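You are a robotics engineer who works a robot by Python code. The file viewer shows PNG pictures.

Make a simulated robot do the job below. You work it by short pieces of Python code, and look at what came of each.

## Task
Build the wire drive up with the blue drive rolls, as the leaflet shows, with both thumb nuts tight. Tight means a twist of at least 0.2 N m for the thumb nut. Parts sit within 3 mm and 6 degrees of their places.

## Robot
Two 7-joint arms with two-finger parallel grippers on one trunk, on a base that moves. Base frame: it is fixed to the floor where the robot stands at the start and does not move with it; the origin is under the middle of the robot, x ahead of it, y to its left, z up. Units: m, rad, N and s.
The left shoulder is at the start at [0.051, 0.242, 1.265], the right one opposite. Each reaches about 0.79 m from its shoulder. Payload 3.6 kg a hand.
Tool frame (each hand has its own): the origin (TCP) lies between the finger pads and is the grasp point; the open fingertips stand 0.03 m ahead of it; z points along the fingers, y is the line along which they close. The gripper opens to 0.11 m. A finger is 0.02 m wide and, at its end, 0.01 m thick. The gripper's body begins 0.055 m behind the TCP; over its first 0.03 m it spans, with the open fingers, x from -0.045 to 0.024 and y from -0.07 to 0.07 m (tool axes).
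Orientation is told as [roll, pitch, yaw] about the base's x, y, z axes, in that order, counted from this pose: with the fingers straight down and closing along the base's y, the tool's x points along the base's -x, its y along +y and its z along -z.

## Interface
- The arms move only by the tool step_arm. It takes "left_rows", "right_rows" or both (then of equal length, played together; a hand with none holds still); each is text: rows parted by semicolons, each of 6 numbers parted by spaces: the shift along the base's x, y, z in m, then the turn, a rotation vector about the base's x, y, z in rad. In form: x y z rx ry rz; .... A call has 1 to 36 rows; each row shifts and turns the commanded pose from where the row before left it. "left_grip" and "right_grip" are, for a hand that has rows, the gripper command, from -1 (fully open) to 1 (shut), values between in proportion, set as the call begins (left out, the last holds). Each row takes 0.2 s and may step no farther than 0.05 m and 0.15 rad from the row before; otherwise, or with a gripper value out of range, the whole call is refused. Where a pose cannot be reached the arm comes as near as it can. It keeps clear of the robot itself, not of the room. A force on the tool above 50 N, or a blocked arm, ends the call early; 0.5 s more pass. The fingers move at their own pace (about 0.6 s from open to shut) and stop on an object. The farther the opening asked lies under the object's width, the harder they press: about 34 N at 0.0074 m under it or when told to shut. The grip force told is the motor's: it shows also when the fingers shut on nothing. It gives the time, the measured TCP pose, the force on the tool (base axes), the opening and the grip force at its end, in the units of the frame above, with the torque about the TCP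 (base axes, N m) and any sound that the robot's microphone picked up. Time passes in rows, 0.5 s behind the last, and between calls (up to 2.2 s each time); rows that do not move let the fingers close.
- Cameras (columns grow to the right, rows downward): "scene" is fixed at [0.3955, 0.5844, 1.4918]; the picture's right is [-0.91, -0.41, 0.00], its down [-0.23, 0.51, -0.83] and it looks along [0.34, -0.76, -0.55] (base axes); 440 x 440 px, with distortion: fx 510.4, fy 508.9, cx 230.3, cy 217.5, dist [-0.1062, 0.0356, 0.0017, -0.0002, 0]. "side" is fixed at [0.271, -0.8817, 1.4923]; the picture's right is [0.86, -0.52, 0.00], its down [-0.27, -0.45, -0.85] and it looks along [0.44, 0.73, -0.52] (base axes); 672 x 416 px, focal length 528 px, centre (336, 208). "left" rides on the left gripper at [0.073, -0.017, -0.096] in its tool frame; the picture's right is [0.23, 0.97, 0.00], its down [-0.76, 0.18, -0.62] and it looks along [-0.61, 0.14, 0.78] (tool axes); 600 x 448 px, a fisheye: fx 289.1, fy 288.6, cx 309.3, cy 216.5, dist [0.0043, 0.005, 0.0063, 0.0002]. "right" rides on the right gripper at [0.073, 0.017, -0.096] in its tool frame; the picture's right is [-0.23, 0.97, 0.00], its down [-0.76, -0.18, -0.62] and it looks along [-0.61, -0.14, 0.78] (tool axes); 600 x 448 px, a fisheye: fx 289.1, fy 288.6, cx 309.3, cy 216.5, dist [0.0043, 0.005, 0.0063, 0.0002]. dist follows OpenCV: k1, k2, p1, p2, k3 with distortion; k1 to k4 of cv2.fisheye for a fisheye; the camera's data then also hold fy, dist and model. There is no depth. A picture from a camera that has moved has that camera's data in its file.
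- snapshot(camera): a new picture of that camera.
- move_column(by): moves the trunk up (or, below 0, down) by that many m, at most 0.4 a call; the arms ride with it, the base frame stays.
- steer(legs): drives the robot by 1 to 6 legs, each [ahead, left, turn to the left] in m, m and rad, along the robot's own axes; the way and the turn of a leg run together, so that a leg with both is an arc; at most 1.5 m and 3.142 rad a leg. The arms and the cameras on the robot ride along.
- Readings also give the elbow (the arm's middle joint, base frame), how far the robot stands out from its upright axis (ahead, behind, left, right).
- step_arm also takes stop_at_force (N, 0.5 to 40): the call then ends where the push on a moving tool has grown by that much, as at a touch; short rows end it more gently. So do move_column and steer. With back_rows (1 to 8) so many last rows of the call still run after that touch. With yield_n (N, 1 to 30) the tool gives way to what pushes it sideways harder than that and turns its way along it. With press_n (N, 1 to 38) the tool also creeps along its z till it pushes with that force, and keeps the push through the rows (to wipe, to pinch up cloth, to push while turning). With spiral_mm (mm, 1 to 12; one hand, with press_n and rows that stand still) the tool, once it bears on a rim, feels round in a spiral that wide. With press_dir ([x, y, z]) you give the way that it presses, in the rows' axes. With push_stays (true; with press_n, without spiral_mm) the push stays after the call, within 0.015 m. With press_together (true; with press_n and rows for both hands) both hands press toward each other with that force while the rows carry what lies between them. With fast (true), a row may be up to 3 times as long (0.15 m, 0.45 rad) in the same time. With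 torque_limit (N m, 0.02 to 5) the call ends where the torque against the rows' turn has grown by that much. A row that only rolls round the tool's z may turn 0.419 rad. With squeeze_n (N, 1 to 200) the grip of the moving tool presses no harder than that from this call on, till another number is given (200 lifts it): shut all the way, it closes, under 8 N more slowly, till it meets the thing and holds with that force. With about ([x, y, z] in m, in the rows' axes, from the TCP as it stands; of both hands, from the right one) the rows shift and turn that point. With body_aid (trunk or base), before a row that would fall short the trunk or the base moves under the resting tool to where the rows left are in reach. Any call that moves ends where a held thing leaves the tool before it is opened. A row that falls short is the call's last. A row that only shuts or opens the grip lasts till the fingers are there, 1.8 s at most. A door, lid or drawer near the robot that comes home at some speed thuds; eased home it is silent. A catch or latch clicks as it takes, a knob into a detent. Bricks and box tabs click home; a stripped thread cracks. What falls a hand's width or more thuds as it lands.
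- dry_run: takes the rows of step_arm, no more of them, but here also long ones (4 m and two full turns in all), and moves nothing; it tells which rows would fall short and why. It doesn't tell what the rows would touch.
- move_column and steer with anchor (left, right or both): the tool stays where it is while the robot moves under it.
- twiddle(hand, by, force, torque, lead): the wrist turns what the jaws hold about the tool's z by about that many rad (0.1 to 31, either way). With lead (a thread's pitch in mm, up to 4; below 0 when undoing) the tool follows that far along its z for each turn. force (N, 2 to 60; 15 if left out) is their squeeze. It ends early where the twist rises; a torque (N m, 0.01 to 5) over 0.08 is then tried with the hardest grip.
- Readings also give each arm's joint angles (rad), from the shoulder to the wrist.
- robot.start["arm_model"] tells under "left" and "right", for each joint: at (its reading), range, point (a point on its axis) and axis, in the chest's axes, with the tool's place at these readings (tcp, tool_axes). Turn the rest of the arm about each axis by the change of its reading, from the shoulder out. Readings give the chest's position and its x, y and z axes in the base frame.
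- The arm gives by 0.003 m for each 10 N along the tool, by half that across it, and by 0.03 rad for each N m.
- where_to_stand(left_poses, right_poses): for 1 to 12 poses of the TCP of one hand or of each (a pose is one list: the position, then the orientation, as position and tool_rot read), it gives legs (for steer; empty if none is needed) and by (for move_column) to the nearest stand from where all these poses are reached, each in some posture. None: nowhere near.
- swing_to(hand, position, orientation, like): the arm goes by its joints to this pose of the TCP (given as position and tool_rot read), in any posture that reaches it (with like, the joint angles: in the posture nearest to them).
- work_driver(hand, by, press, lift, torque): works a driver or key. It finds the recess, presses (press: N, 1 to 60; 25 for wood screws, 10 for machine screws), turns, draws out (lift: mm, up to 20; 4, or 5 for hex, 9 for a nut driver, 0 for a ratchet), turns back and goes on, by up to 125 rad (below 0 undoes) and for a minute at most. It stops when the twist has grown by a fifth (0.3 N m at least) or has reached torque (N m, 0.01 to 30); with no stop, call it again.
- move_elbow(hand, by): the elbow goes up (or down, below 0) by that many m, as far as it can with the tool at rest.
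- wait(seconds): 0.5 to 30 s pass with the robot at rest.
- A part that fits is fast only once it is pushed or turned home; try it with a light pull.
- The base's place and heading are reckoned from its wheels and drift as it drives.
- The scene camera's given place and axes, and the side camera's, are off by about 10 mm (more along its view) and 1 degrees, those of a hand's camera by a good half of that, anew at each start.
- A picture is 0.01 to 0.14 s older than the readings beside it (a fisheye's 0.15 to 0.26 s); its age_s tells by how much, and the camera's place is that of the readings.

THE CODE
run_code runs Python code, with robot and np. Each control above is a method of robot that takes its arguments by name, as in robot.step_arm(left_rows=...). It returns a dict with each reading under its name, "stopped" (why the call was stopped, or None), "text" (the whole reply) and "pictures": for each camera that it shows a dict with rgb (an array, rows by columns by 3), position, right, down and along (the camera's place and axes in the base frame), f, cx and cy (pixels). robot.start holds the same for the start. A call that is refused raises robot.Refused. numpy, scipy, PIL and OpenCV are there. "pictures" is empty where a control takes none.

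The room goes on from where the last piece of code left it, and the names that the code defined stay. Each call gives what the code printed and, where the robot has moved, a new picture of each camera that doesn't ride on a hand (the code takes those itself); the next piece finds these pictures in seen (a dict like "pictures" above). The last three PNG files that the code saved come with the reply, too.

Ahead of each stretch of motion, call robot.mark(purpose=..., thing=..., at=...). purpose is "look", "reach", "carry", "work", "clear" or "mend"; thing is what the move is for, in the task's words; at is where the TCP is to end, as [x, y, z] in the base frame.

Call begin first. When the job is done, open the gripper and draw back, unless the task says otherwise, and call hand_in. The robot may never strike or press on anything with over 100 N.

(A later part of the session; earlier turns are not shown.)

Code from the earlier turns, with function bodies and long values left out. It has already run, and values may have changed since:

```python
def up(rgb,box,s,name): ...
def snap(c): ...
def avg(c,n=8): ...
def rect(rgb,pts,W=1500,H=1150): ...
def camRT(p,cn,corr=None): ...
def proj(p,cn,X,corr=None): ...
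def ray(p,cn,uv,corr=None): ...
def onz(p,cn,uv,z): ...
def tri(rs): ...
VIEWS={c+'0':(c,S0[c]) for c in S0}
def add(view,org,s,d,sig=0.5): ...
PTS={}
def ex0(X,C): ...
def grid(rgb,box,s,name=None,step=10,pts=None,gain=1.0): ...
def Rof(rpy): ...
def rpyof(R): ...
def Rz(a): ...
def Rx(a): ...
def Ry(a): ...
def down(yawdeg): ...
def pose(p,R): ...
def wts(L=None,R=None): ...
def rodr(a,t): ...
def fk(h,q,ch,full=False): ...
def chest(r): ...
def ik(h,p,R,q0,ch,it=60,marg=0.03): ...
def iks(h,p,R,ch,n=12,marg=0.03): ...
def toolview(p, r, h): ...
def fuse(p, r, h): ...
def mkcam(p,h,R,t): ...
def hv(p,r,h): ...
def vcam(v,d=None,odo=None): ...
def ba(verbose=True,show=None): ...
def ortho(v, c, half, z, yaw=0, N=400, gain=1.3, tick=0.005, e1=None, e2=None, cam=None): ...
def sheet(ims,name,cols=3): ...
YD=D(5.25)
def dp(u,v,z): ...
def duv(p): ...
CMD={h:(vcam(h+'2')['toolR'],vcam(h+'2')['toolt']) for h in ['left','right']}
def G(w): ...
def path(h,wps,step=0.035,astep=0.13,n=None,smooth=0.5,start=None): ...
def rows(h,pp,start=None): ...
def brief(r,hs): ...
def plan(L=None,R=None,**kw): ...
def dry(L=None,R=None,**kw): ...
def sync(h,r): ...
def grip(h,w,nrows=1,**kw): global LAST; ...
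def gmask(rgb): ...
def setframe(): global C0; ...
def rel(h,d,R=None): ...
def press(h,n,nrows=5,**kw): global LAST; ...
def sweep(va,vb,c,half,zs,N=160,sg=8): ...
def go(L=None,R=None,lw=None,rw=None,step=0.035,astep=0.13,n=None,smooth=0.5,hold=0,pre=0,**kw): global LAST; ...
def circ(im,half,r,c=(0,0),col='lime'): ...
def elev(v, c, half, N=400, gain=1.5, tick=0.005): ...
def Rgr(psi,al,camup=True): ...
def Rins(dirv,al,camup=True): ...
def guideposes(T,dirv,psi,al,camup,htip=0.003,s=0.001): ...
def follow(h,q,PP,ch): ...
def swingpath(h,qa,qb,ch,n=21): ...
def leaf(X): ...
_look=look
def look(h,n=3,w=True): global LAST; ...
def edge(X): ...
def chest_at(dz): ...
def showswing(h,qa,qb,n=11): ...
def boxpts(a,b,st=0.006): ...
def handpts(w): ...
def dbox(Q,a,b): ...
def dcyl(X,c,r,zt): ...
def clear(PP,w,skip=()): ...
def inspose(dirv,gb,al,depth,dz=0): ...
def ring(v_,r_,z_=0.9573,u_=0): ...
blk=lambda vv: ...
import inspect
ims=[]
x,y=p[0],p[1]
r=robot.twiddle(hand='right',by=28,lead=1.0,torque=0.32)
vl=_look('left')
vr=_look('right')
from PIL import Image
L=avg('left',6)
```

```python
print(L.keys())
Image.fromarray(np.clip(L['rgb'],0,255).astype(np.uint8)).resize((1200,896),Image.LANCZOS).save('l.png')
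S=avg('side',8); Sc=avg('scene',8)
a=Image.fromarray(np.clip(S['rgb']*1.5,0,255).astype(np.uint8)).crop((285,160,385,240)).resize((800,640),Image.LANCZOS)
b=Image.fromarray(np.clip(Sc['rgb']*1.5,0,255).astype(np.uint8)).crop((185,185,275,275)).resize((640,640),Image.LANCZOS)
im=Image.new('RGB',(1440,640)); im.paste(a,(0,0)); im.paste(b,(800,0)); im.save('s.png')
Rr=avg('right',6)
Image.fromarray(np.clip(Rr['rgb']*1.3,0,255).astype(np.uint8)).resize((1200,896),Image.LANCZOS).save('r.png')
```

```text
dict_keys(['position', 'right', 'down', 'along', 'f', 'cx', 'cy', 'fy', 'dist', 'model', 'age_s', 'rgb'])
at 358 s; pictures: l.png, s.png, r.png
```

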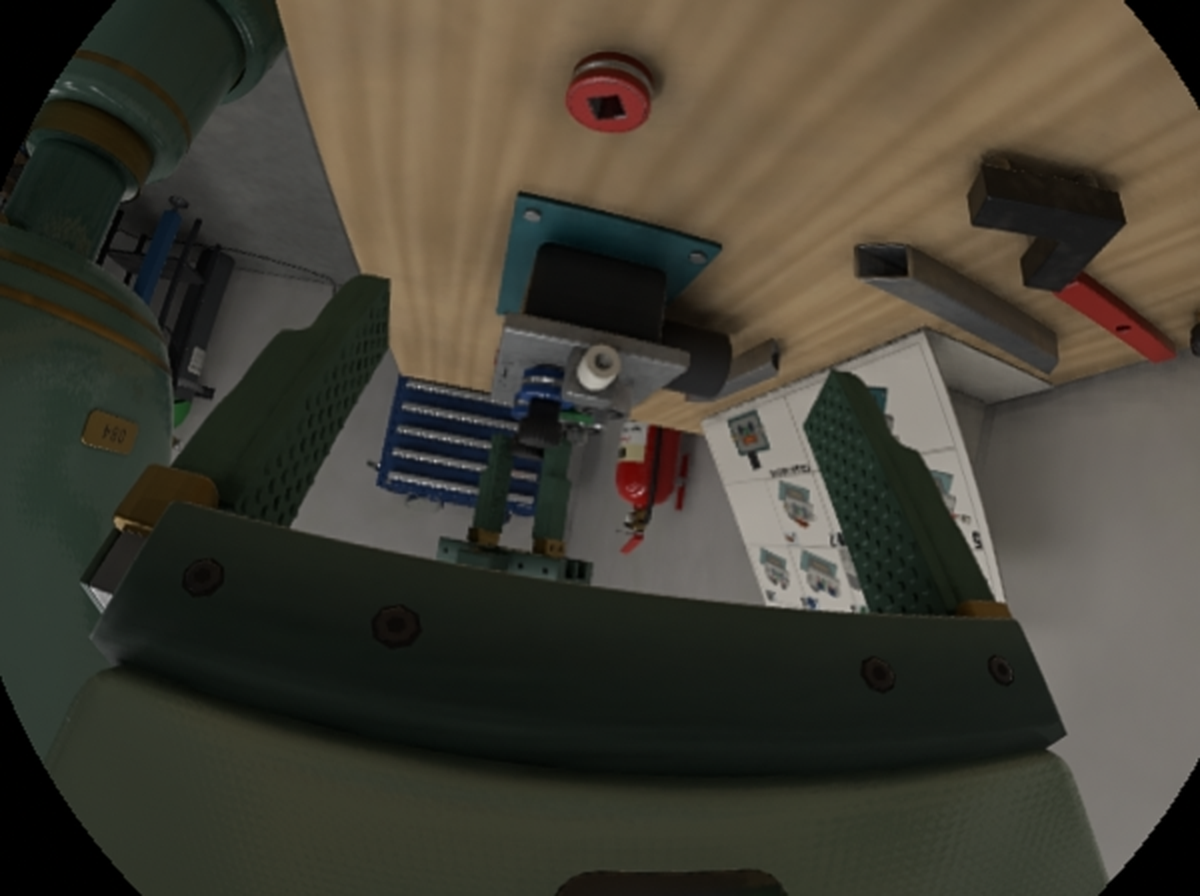

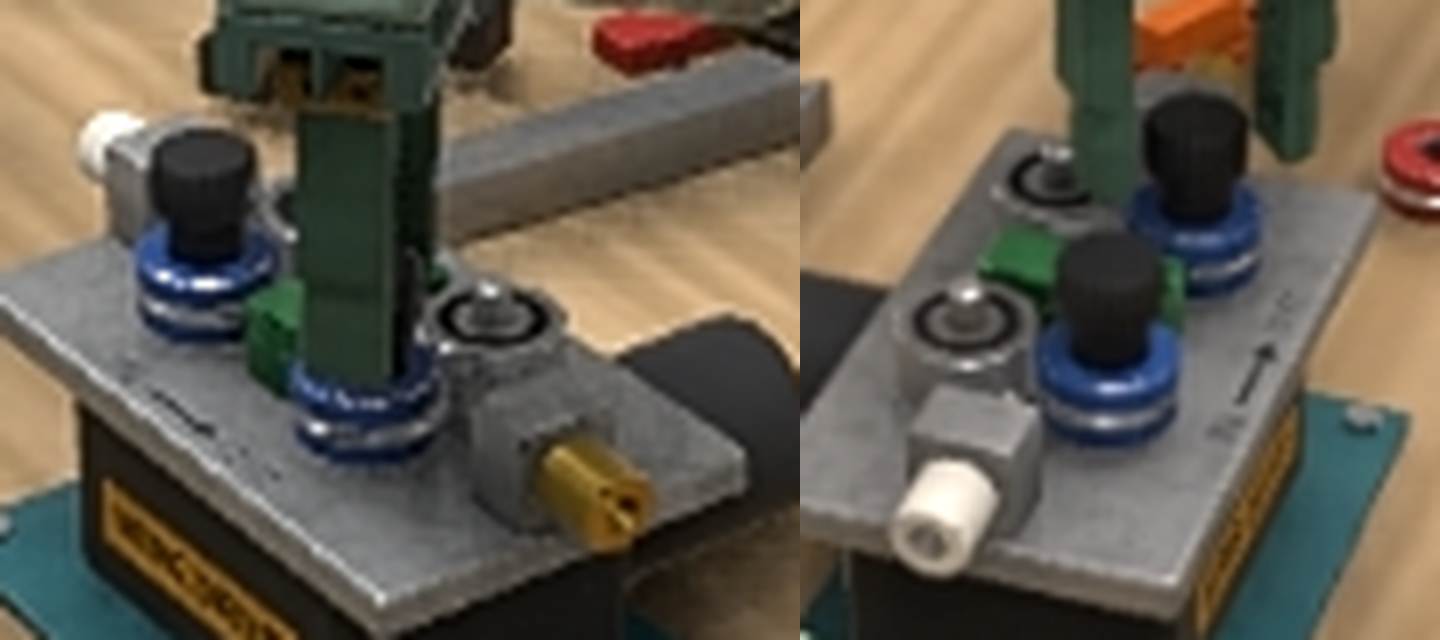

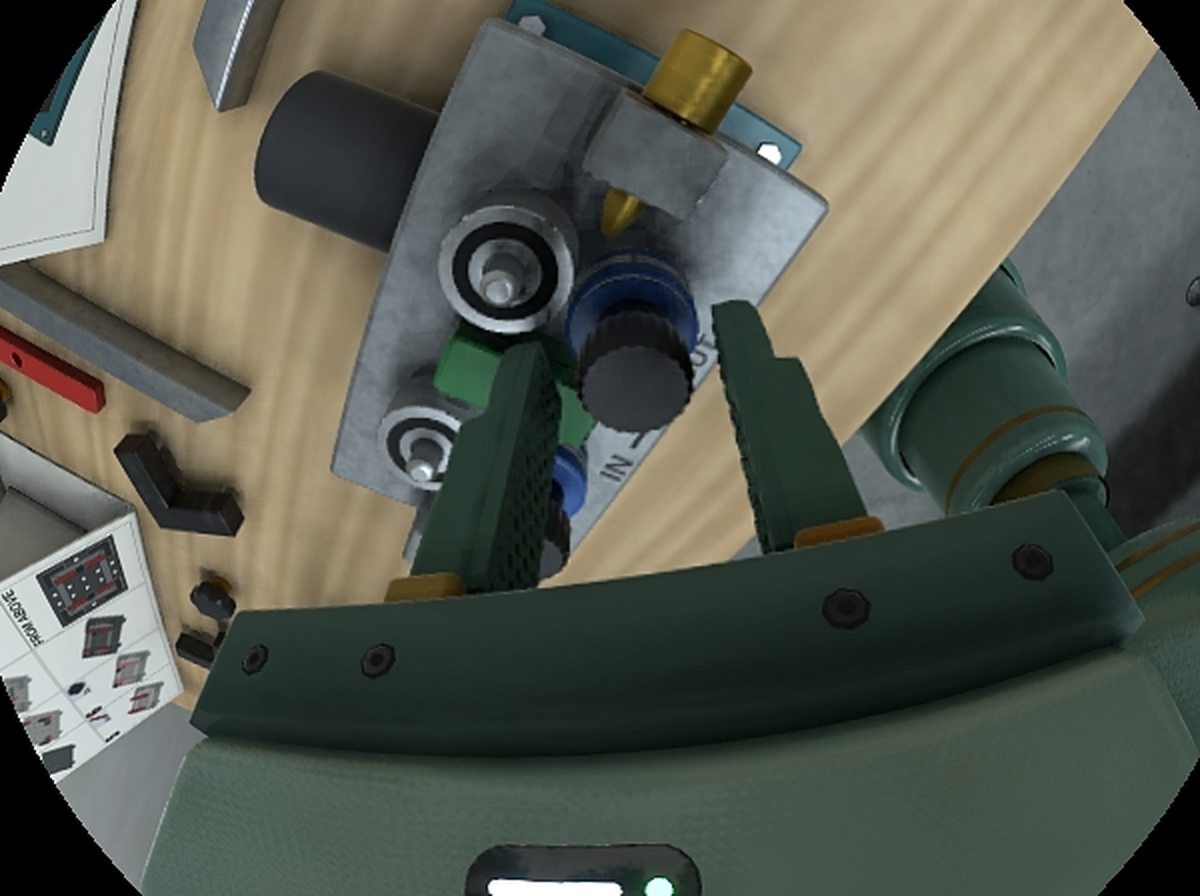

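```python
grid(Rr['rgb'],(130,0,450,260),4,'g.png',1.5,None) if True else None
ims=[ortho('right69',dp(0,-0.085,0),0.04,z,YD,600,1.5,0.005) for z in (0.956,0.972)]
sheet(ims,'o.png',2)
```

```text
Traceback (most recent call last):
  File "code97", line 2, in <module>
    grid(Rr['rgb'],(130,0,450,260),4,'g.png',1.5,None) if True else None
    ~~~~^^^^^^^^^^^^^^^^^^^^^^^^^^^^^^^^^^^^^^^^^^^^^^
  File "code5", line 7, in grid
    for x in range((box[0]//step+1)*step,box[2],step):
             ~~~~~^^^^^^^^^^^^^^^^^^^^^^^^^^^^^^^^^^^
TypeError: 'float' object cannot be interpreted as an integer
at 358 s; pictures: none, as the robot has not moved
```

```python
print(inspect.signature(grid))
grid(Rr['rgb'],(130,0,450,260),4,'g.png',gain=1.5)
ims=[ortho('right69',dp(0,-0.085,0),0.04,z,YD,600,1.5,0.005) for z in (0.956,0.972)]
sheet(ims,'o.png',2)
```

```text
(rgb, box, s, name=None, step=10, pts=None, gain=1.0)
at 358 s; pictures: g.png, o.png
```

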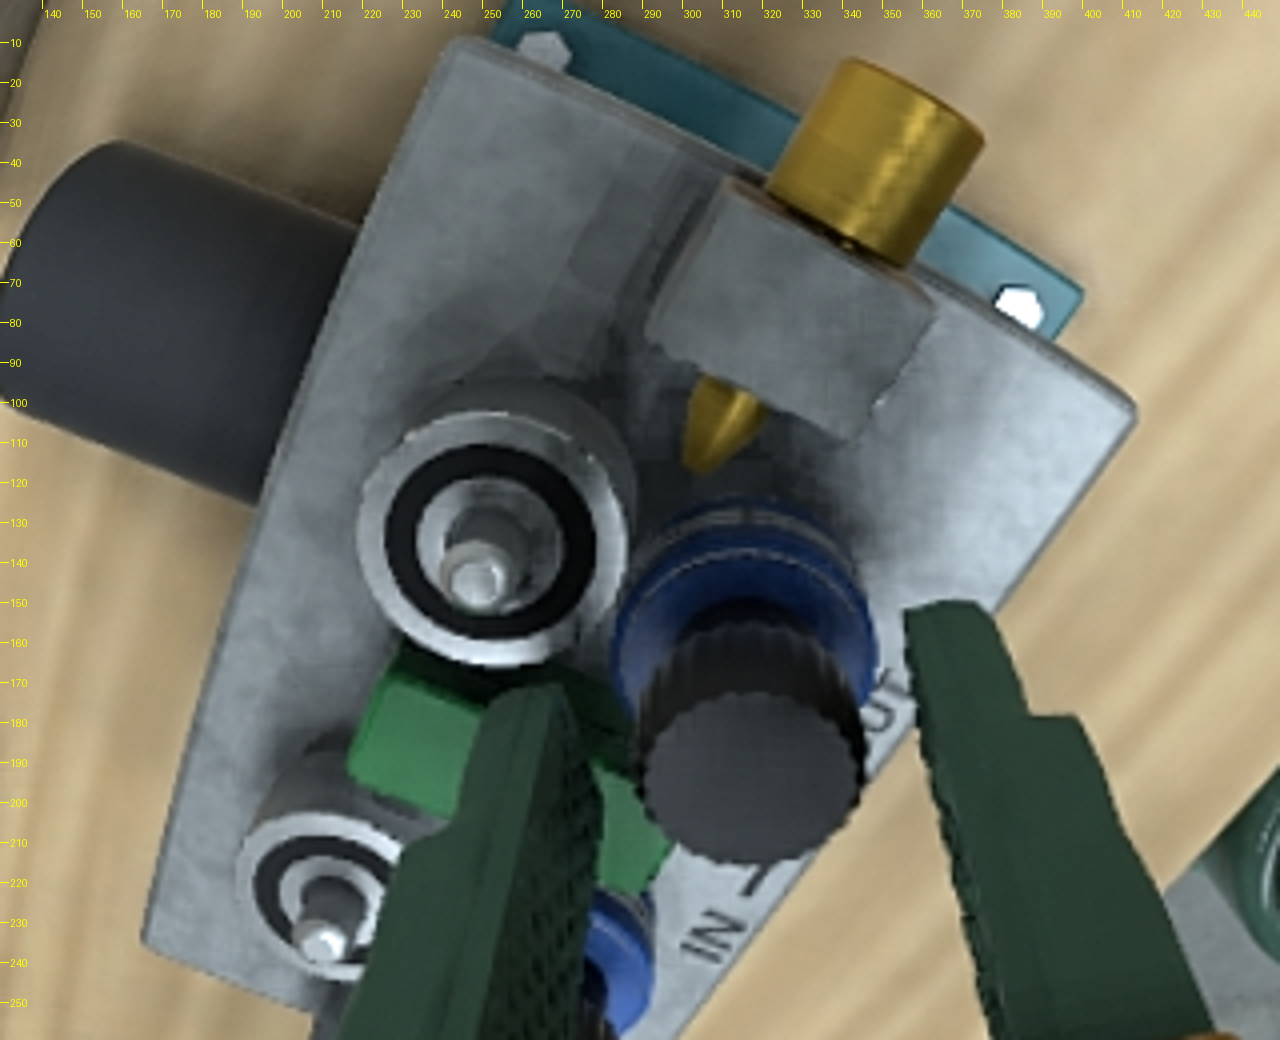

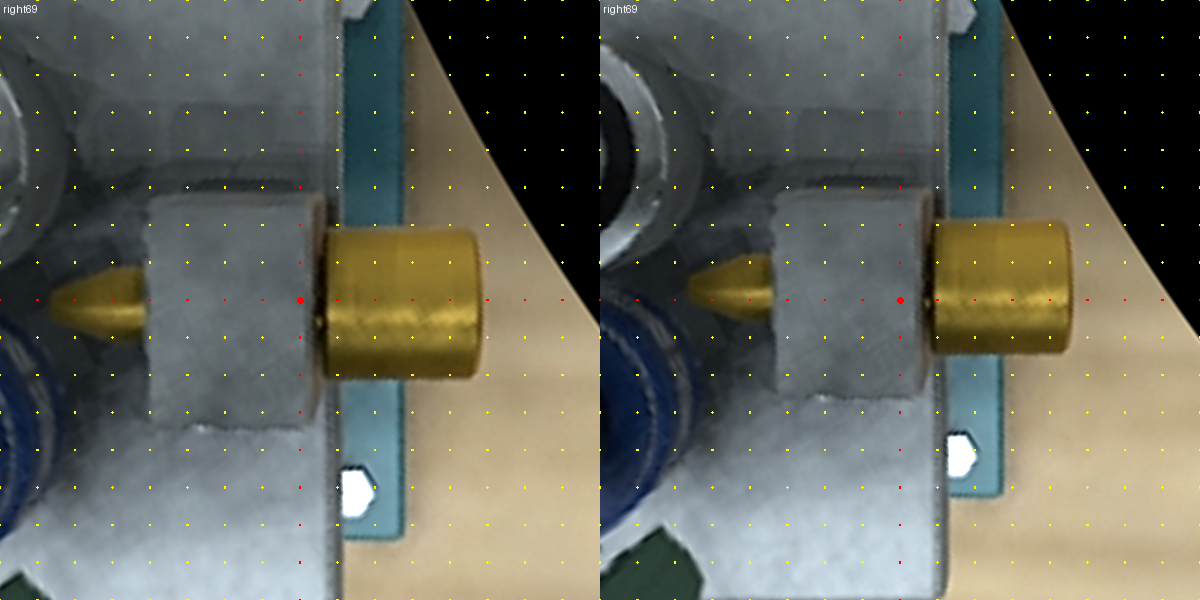

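```python
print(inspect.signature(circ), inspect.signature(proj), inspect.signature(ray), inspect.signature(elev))
print(list(VIEWS.keys())[-12:])
ims=[ortho('right69',dp(-0.0185,-0.034,0),0.025,z,YD,400,2.0,0.005) for z in (0.991,0.994,0.997)]
prev=[k for k in VIEWS if k.startswith('right')][-5:]
print(prev)
for k in prev: print(k, duv(vcam(k)['toolt']))
sheet(ims,'o.png',3)
```

```text
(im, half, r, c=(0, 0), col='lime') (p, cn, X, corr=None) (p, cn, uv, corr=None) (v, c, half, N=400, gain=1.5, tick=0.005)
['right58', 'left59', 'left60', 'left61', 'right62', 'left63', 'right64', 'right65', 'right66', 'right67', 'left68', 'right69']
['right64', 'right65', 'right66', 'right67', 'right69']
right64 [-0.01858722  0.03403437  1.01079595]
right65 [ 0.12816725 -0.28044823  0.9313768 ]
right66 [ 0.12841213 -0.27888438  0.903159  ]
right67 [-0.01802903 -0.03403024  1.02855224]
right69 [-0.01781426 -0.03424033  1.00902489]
at 358 s; pictures: o.png
```

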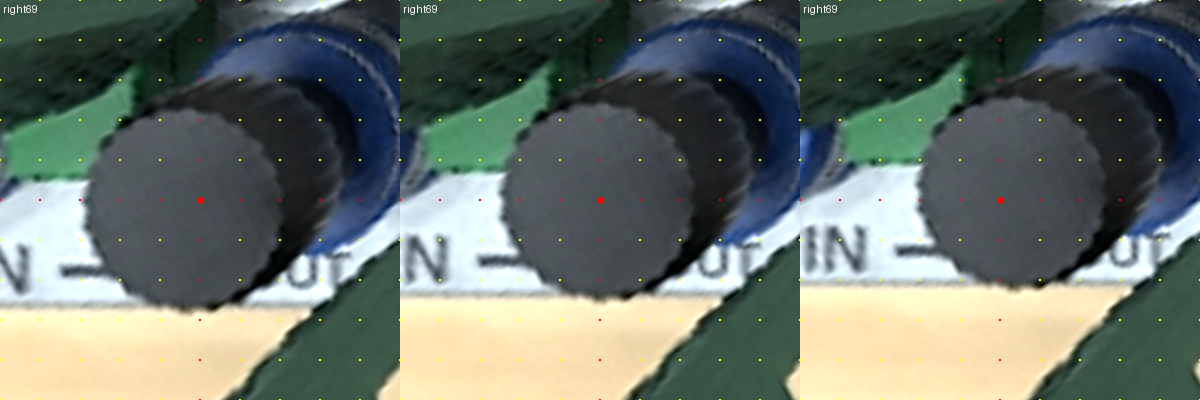

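```python
ims=[ortho('right64',dp(-0.0186,0.034,0),0.025,z,YD,400,2.0,0.005) for z in (0.991,0.994,0.997)]
ims+=[ortho('right67',dp(-0.0186,0.034,0),0.025,z,YD,400,2.0,0.005) for z in (0.991,0.994,0.997)]
sheet(ims,'o.png',3)
print(PTS['h1'],PTS['h2'])
for k in ['right65','right66']: print(k, vcam(k)['toolt'])
```

```text
[ 0.81343754 -0.33427512  0.86822246] [ 0.78789451 -0.39789423  0.86823128]
right65 [ 0.87213637 -0.374276    0.9313768 ]
right66 [ 0.87223713 -0.37269631  0.903159  ]
at 358 s; pictures: o.png
```

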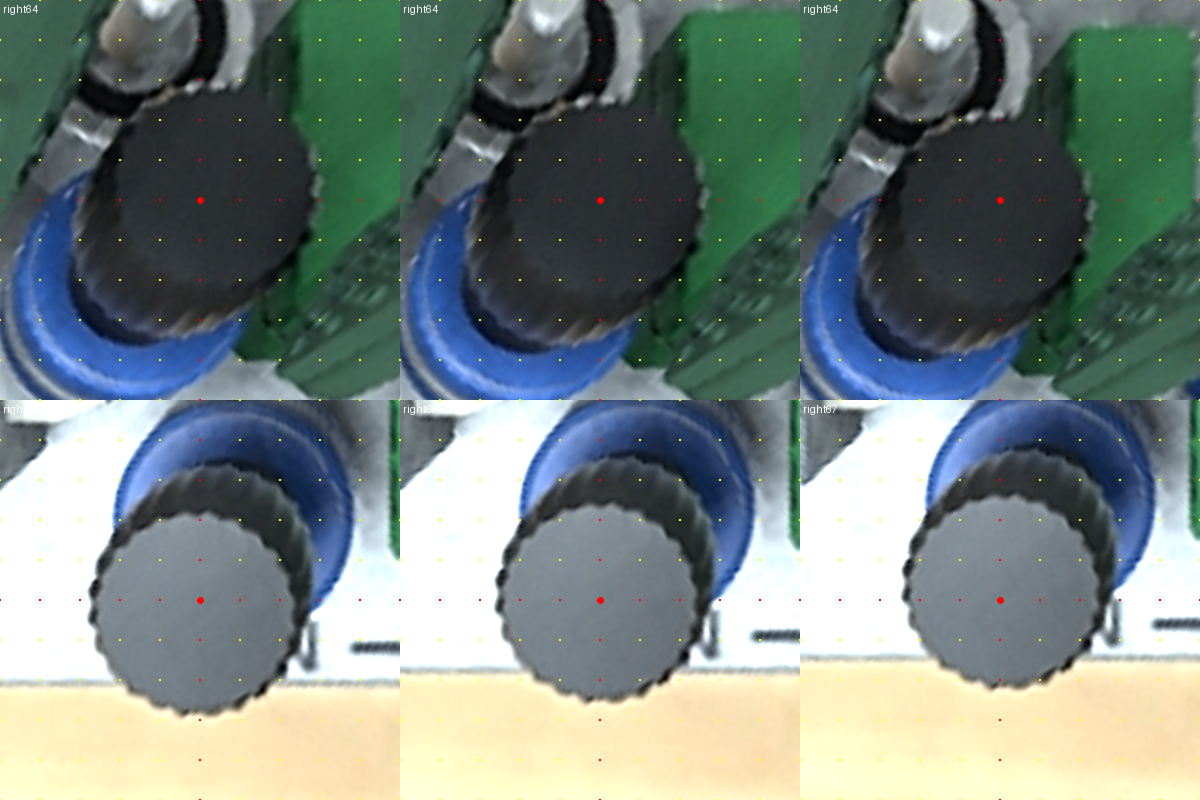

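```python
h1,h2=PTS['h1'],PTS['h2']; hc=(h1+h2)/2; ang=np.degrees(np.arctan2(*(h1-h2)[[1,0]])); print(hc,ang,np.linalg.norm(h1-h2))
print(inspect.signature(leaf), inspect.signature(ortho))
cands=[]
for k in VIEWS:
    try:
        c=vcam(k); d=hc-np.array(c['position']); dist=np.linalg.norm(d); cs=d@np.array(c['along'])/dist
        if dist<0.35 and cs>0.6: cands.append((k,round(dist,3),round(cs,2),np.round(c['position'],3)))
    except Exception as e: pass
for c in cands: print(c)
```

```text
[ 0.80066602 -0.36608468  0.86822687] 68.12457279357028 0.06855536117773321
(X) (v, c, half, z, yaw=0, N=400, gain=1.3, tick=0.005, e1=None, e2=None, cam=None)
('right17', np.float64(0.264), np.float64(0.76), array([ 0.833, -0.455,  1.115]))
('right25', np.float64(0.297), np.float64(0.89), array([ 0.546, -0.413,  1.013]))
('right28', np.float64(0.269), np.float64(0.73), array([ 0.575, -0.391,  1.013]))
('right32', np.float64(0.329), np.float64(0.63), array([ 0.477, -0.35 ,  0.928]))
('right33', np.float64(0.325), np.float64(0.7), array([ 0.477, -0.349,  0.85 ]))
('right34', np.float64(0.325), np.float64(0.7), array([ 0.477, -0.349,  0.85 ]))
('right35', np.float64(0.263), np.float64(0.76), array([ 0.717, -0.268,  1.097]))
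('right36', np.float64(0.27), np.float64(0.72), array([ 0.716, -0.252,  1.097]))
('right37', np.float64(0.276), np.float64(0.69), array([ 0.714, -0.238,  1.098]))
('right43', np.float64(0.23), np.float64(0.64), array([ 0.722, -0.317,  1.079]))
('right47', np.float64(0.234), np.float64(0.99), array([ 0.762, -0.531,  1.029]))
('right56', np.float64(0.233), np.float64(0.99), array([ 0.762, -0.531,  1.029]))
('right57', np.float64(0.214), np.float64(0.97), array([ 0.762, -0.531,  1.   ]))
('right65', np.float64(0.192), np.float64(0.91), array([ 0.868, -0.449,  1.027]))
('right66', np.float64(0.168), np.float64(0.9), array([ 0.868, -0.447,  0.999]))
at 358 s; pictures: none, as the robot has not moved
```

```python
ims=[ortho(k,np.array([hc[0],hc[1],0]),0.06,0.868,np.radians(ang),480,1.5,0.01) for k in ('right17','right47','right57','right65','right66','right35')]
sheet(ims,'o.png',3)
c=VIEWS['right66']; print(type(c), c.keys() if hasattr(c,'keys') else len(c))
```

```text
<class 'tuple'> 2
at 358 s; pictures: o.png
```

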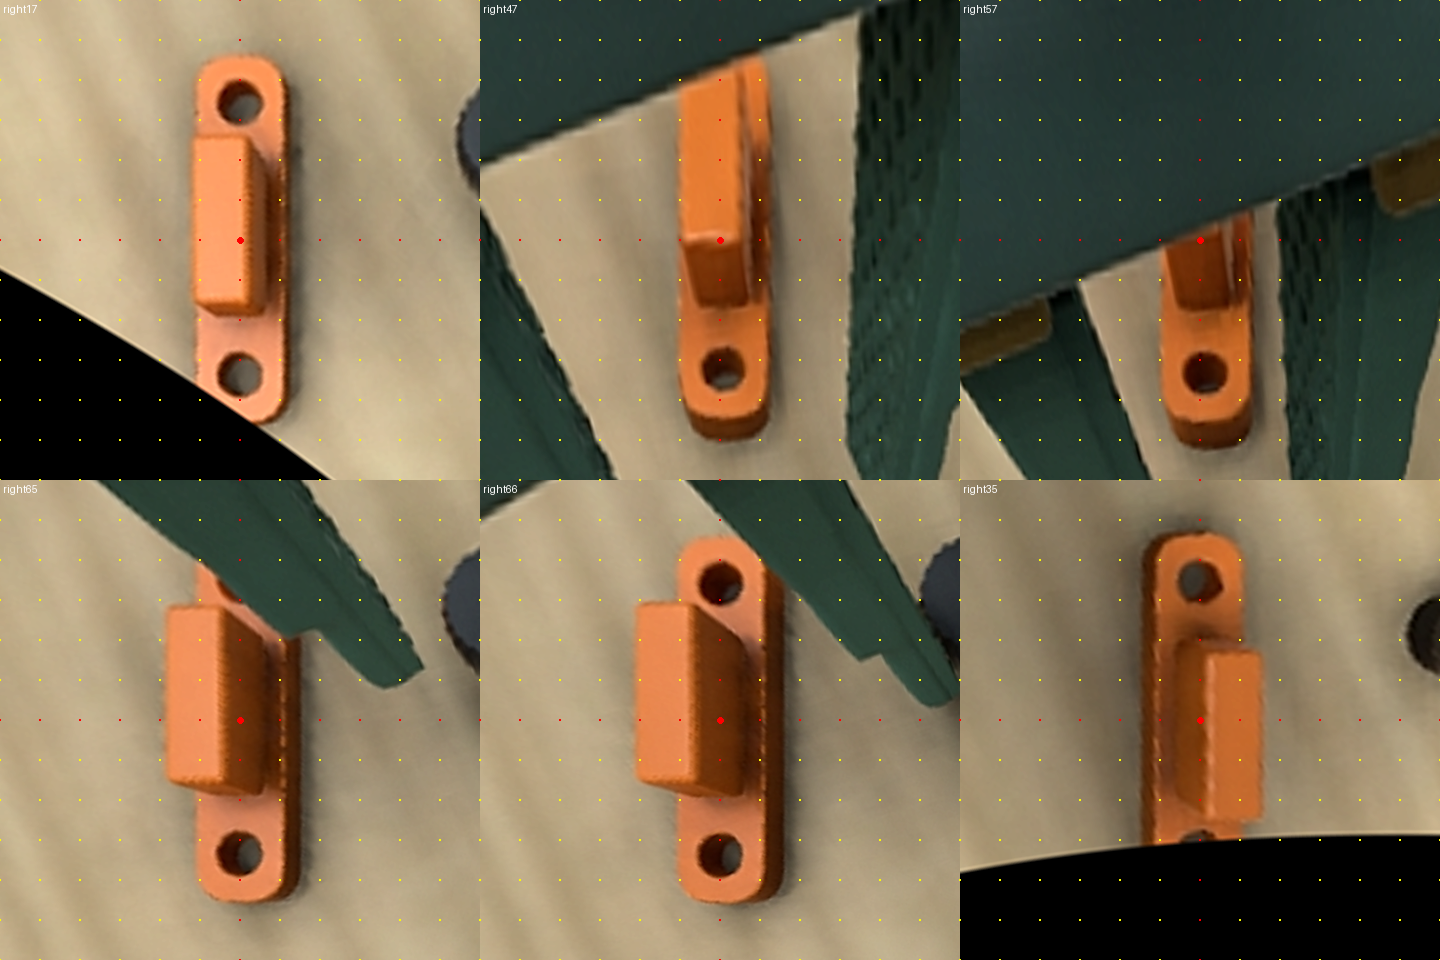

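```python
print(type(VIEWS['right66'][0]),type(VIEWS['right66'][1]))
lc=np.array([1.02,-0.25,0.97])
out=[]
for k in VIEWS:
    try:
        c=vcam(k); d=lc-np.array(c['position']); dist=np.linalg.norm(d); cs=d@np.array(c['along'])/dist
        if dist<0.45 and cs>0.3: out.append((k,round(float(dist),3),round(float(cs),2)))
    except Exception as e: pass
print(out)
import glob,os
print(sorted(glob.glob('*.png')))
a=Image.fromarray(np.clip(S['rgb']*1.2,0,255).astype(np.uint8)).crop((390,60,630,290)).resize((1200,1150),Image.LANCZOS); a.save('lf.png')
```

```text
<class 'str'> <class 'dict'>
[('left9', 0.411, 0.72), ('left10', 0.403, 0.68), ('left11', 0.403, 0.68), ('right17', 0.313, 0.88), ('right18', 0.256, 0.69), ('right19', 0.251, 0.63), ('right20', 0.398, 0.62), ('right21', 0.397, 0.61), ('right23', 0.386, 0.56), ('right24', 0.424, 0.69), ('right26', 0.401, 0.62), ('right27', 0.39, 0.57), ('right29', 0.395, 0.83), ('right30', 0.383, 0.78), ('right31', 0.406, 0.86), ('right35', 0.329, 0.49), ('right36', 0.33, 0.48), ('right37', 0.331, 0.46), ('right38', 0.323, 0.43), ('right39', 0.322, 0.41), ('right40', 0.322, 0.41), ('right41', 0.322, 0.41), ('right42', 0.321, 0.41), ('right43', 0.325, 0.47), ('right44', 0.323, 0.41), ('right45', 0.323, 0.41), ('right46', 0.341, 0.49), ('right47', 0.386, 0.66), ('left52', 0.444, 0.55), ('right56', 0.386, 0.65), ('right57', 0.382, 0.6), ('right62', 0.43, 0.6), ('right65', 0.257, 0.68), ('right66', 0.25, 0.6)]
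['a.png', 'b.png', 'c.png', 'g.png', 'l.png', 'n2.png', 'o.png', 'r.png', 's.png']
at 358 s; pictures: lf.png
```

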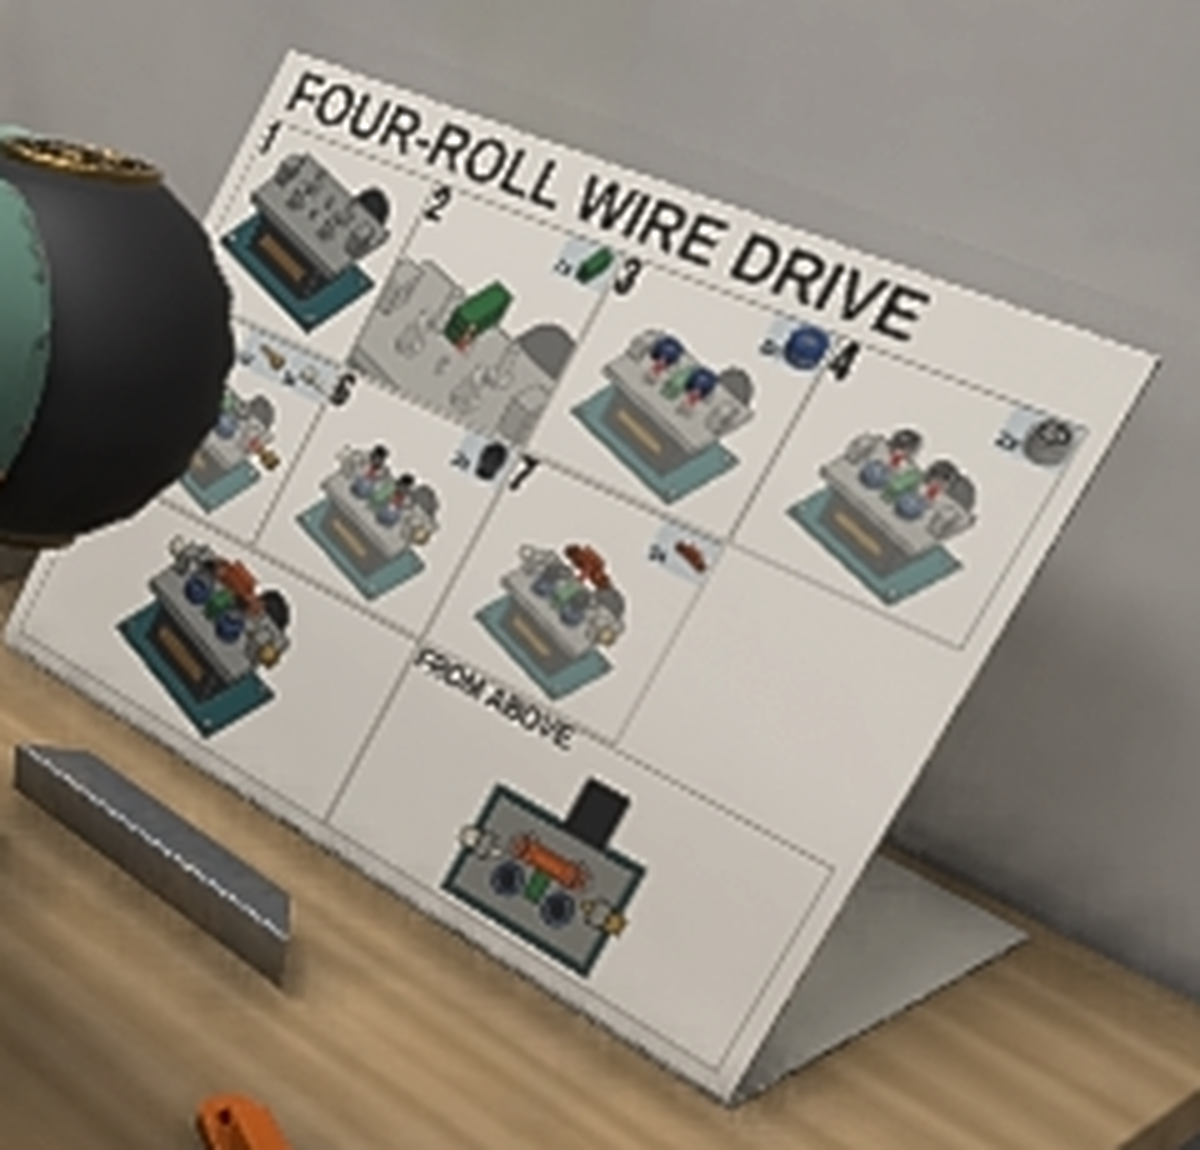

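```python
Rb=down(ang)
wp=[((0.7042,-0.1425,1.04),None),((0.712,-0.16,1.055),None),((0.765,-0.28,1.03),down(90)),((hc[0],hc[1],0.965),Rb),((hc[0],hc[1],0.928),Rb)]
print(dry(R=wp))
```

```text
14 rows: every row is in reach
None
at 358 s; pictures: scene, side
```

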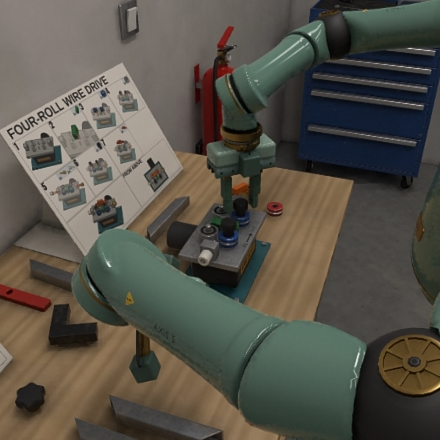

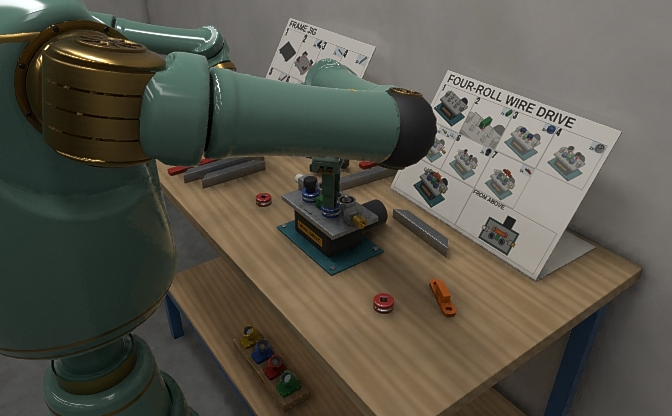

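```python
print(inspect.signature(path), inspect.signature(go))
P=path(CMD['right'],wp) if 'start' in str(inspect.signature(path)) else None
print(P if P is None else type(P))
```

```text
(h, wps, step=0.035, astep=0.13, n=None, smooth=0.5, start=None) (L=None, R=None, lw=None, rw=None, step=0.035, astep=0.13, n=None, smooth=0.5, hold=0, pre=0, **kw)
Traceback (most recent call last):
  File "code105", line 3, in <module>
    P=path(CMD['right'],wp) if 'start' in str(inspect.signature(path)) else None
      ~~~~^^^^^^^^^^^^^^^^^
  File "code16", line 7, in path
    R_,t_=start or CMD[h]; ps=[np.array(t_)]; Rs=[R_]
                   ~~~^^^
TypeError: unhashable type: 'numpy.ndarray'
at 358 s; pictures: none, as the robot has not moved
```

```python
wp=[((0.7042,-0.1425,1.025),None),((0.7042,-0.1425,1.045),None),((0.716,-0.17,1.055),None),((0.765,-0.28,1.03),down(90)),((hc[0],hc[1],0.965),Rb),((hc[0],hc[1],0.928),Rb)]
P=path('right',wp)
print(type(P),len(P))
print(P if len(str(P))<3000 else str(P)[:3000])
```

```text
<class 'list'> 14
[(array([[ 0.73710533, -0.67573733, -0.00740216],
       [-0.6757424 , -0.73713465,  0.00217125],
       [-0.00692358,  0.00340151, -0.99997025]]), array([ 0.70488019, -0.14404434,  1.02815919])), (array([[ 0.73138717, -0.68192316, -0.00732209],
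       [-0.68192814, -0.73141593,  0.0021813 ],
       [-0.00684297,  0.00339777, -0.99997081]]), array([ 0.7112069 , -0.15878592,  1.04891664])), (array([[ 0.68021605, -0.73298168, -0.00663211],
       [-0.73298586, -0.68024019,  0.00223975],
       [-0.00615312,  0.00333772, -0.9999755 ]]), array([ 0.72039759, -0.17983968,  1.05223516])), (array([[ 0.58570972, -0.8105025 , -0.0054613 ],
       [-0.81050546, -0.58572685,  0.00222477],
       [-0.00500201,  0.00312334, -0.99998261]]), array([ 0.72800556, -0.19695113,  1.04887278])), (array([[ 0.47915677, -0.87771897, -0.00426578],
       [-0.87772088, -0.47916783,  0.00205997],
       [-0.00385209,  0.00275711, -0.99998878]]), array([ 0.73545963, -0.21368488,  1.04507162])), (array([[ 0.36498402, -0.93100862, -0.00310033],
       [-0.9310097 , -0.36499026,  0.0017461 ],
       [-0.00275723,  0.00224914, -0.99999367]]), array([ 0.74291311, -0.23041718,  1.04126882])), (array([[ 0.24501567, -0.96951709, -0.0019836 ],
       [-0.96951757, -0.24501843,  0.00128818],
       [-0.00173493,  0.00160752, -0.9999972 ]]), array([ 0.75036659, -0.24714949,  1.037466  ])), (array([[ 0.12123058, -0.99262393, -0.0009394 ],
       [-0.99262405, -0.12123126,  0.00069791],
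       [-0.00080665,  0.00084786, -0.99999932]]), array([ 0.75784007, -0.26393792,  1.03356569])), (array([[-0.00192789, -0.99999813, -0.00017386],
       [-0.99999813,  0.00192786,  0.00014665],
       [-0.00014632,  0.00017415, -0.99999997]]), array([ 0.7659943 , -0.28263669,  1.0263462 ])), (array([[-0.11794016, -0.9930207 , -0.00000376],
       [-0.9930207 ,  0.11794016,  0.00000357],
       [-0.0000031 ,  0.00000416, -1.        ]]), array([ 0.77606174, -0.30670439,  1.00979839])), (array([[-0.2301614 , -0.97315247, -0.        ],
       [-0.97315247,  0.2301614 ,  0.        ],
       [-0.        ,  0.        , -1.        ]]), array([ 0.78669521, -0.33236426,  0.9904305 ])), (array([[-0.33017291, -0.94392047,  0.        ],
       [-0.94392047,  0.33017291, -0.        ],
       [ 0.        ,  0.        , -1.        ]]), array([ 0.79643287, -0.35586742,  0.96975587])), (array([[-0.37030688, -0.92890948,  0.        ],
       [-0.92890948,  0.37030688, -0.        ],
       [ 0.        ,  0.        , -1.        ]]), array([ 0.8004363 , -0.36553021,  0.94126561])), (array([[-0.37258982, -0.92799613,  0.        ],
       [-0.92799613,  0.37258982,  0.        ],
       [ 0.        ,  0.        , -1.        ]]), array([ 0.80066602, -0.36608468,  0.928     ]))]
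at 358 s; pictures: none, as the robot has not moved
```

```python
robot.mark(purpose='reach',thing='orange bridge',at=[float(hc[0]),float(hc[1]),0.900])
r=go(R=wp)
v=look('right')
ims=[ortho(v,np.array([hc[0],hc[1],0]),0.06,z,np.radians(ang),600,1.3,0.01) for z in (0.868,0.885)]
sheet(ims,'o.png',2)
grid(VIEWS[v][1]['rgb'],(130,0,450,260),4,'g.png',gain=1.2)
```

```text
right pos [ 0.7999 -0.3659  0.9282] rot [-0.1  0.  68.3] err mm [-0.8  0.2  0.2] mrad [-0. -1.  3.] F [0.0, -0.5, -0.7] T [-0.01, 0.0, 0.01] w 0.0405 ff 0.0 
   q [1.246, 0.768, -1.611, 1.321, 1.78, -1.431, -0.009] elbow [0.5873, -0.5351, 1.2266]
t 361.4 stopped None {}
right70 fused [ 0.8003 -0.3669  0.9276] minus cmd [-0.4 -0.9 -0.4]
at 362 s; pictures: scene, side, o.png, g.png
```

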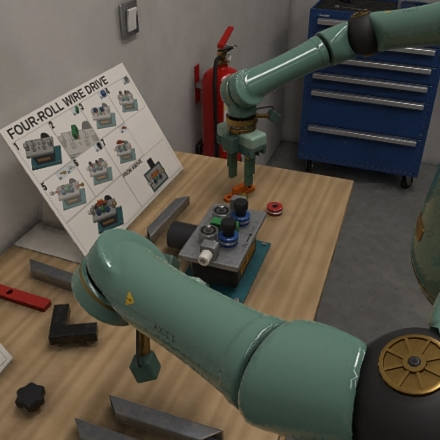

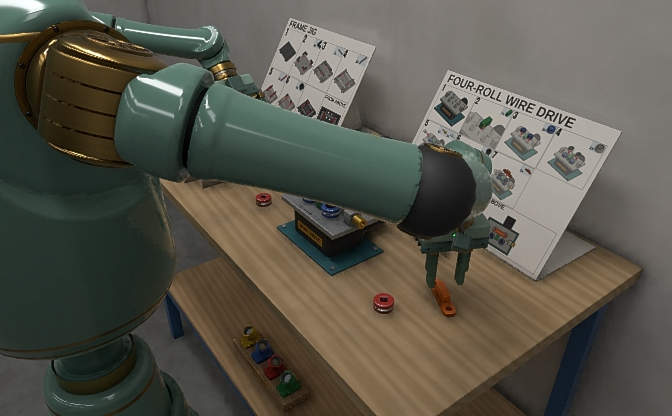

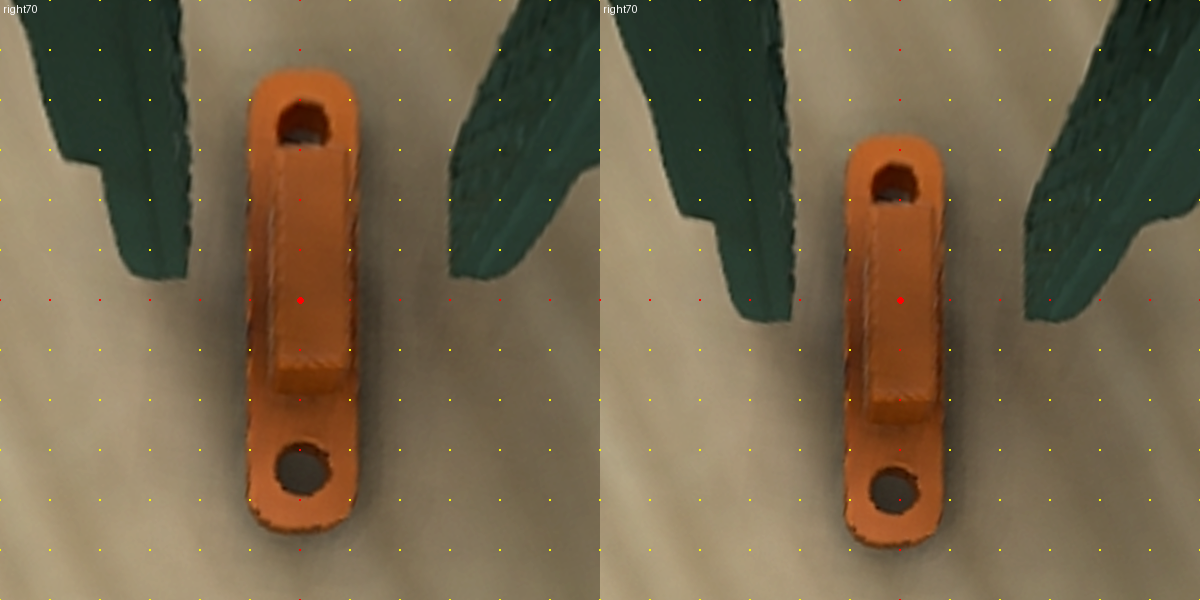

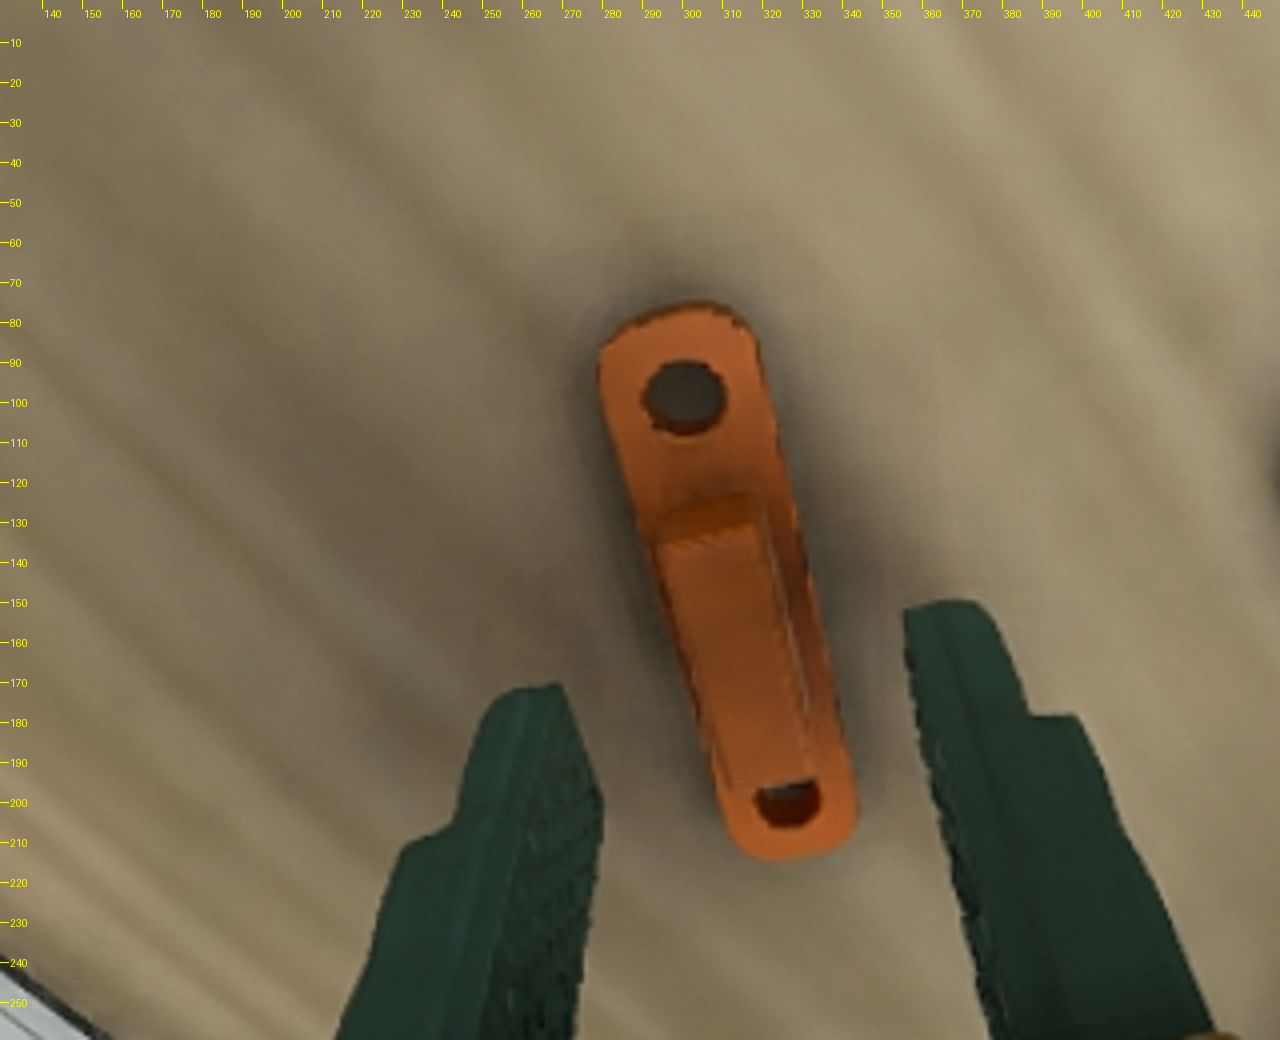

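```python
tg=np.array([hc[0]+0.0007,hc[1]+0.0003,0.9008])
r=go(R=[(tg,Rb)],step=0.014,rw=0.03)
r=grip('right',0.0)
v=look('right'); vgB=v
ims=[ortho(v,np.array([hc[0],hc[1],0]),0.06,z,np.radians(ang),600,1.3,0.01) for z in (0.868,0.885)]
sheet(ims,'o.png',2)
grid(VIEWS[v][1]['rgb'],(130,0,450,260),4,'g.png',gain=1.2)
```

```text
right pos [ 0.8023 -0.3663  0.8995] rot [-0.1  0.  68.3] err mm [ 0.9 -0.5 -1.3] mrad [-0. -1.  3.] F [-0.3, 0.0, -0.2] T [-0.01, -0.01, 0.03] w 0.0305 ff 0.0 
   q [1.194, 0.724, -1.606, 1.239, 1.745, -1.375, -0.059] elbow [0.5883, -0.5212, 1.2096]
t 363.0 stopped None {}
right pos [ 0.8023 -0.3665  0.8996] rot [-0.1  0.  68.3] err mm [ 0.9 -0.7 -1.2] mrad [-0. -1.  3.] F [-0.2, 0.5, -0.7] T [-0.04, 0.04, -0.02] w 0.0127 ff 33.7 
   q [1.194, 0.726, -1.606, 1.239, 1.745, -1.375, -0.061] elbow [0.5883, -0.5212, 1.2096]
t 363.6 stopped None {'left_mean force': [0.11, -0.01, 0.34], 'right_mean force': [-0.37, -0.18, -0.06]}
right71 fused [ 0.8015 -0.3664  0.8996] minus cmd [ 0.1 -0.6 -1.2]
at 364 s; pictures: scene, side, o.png, g.png
```

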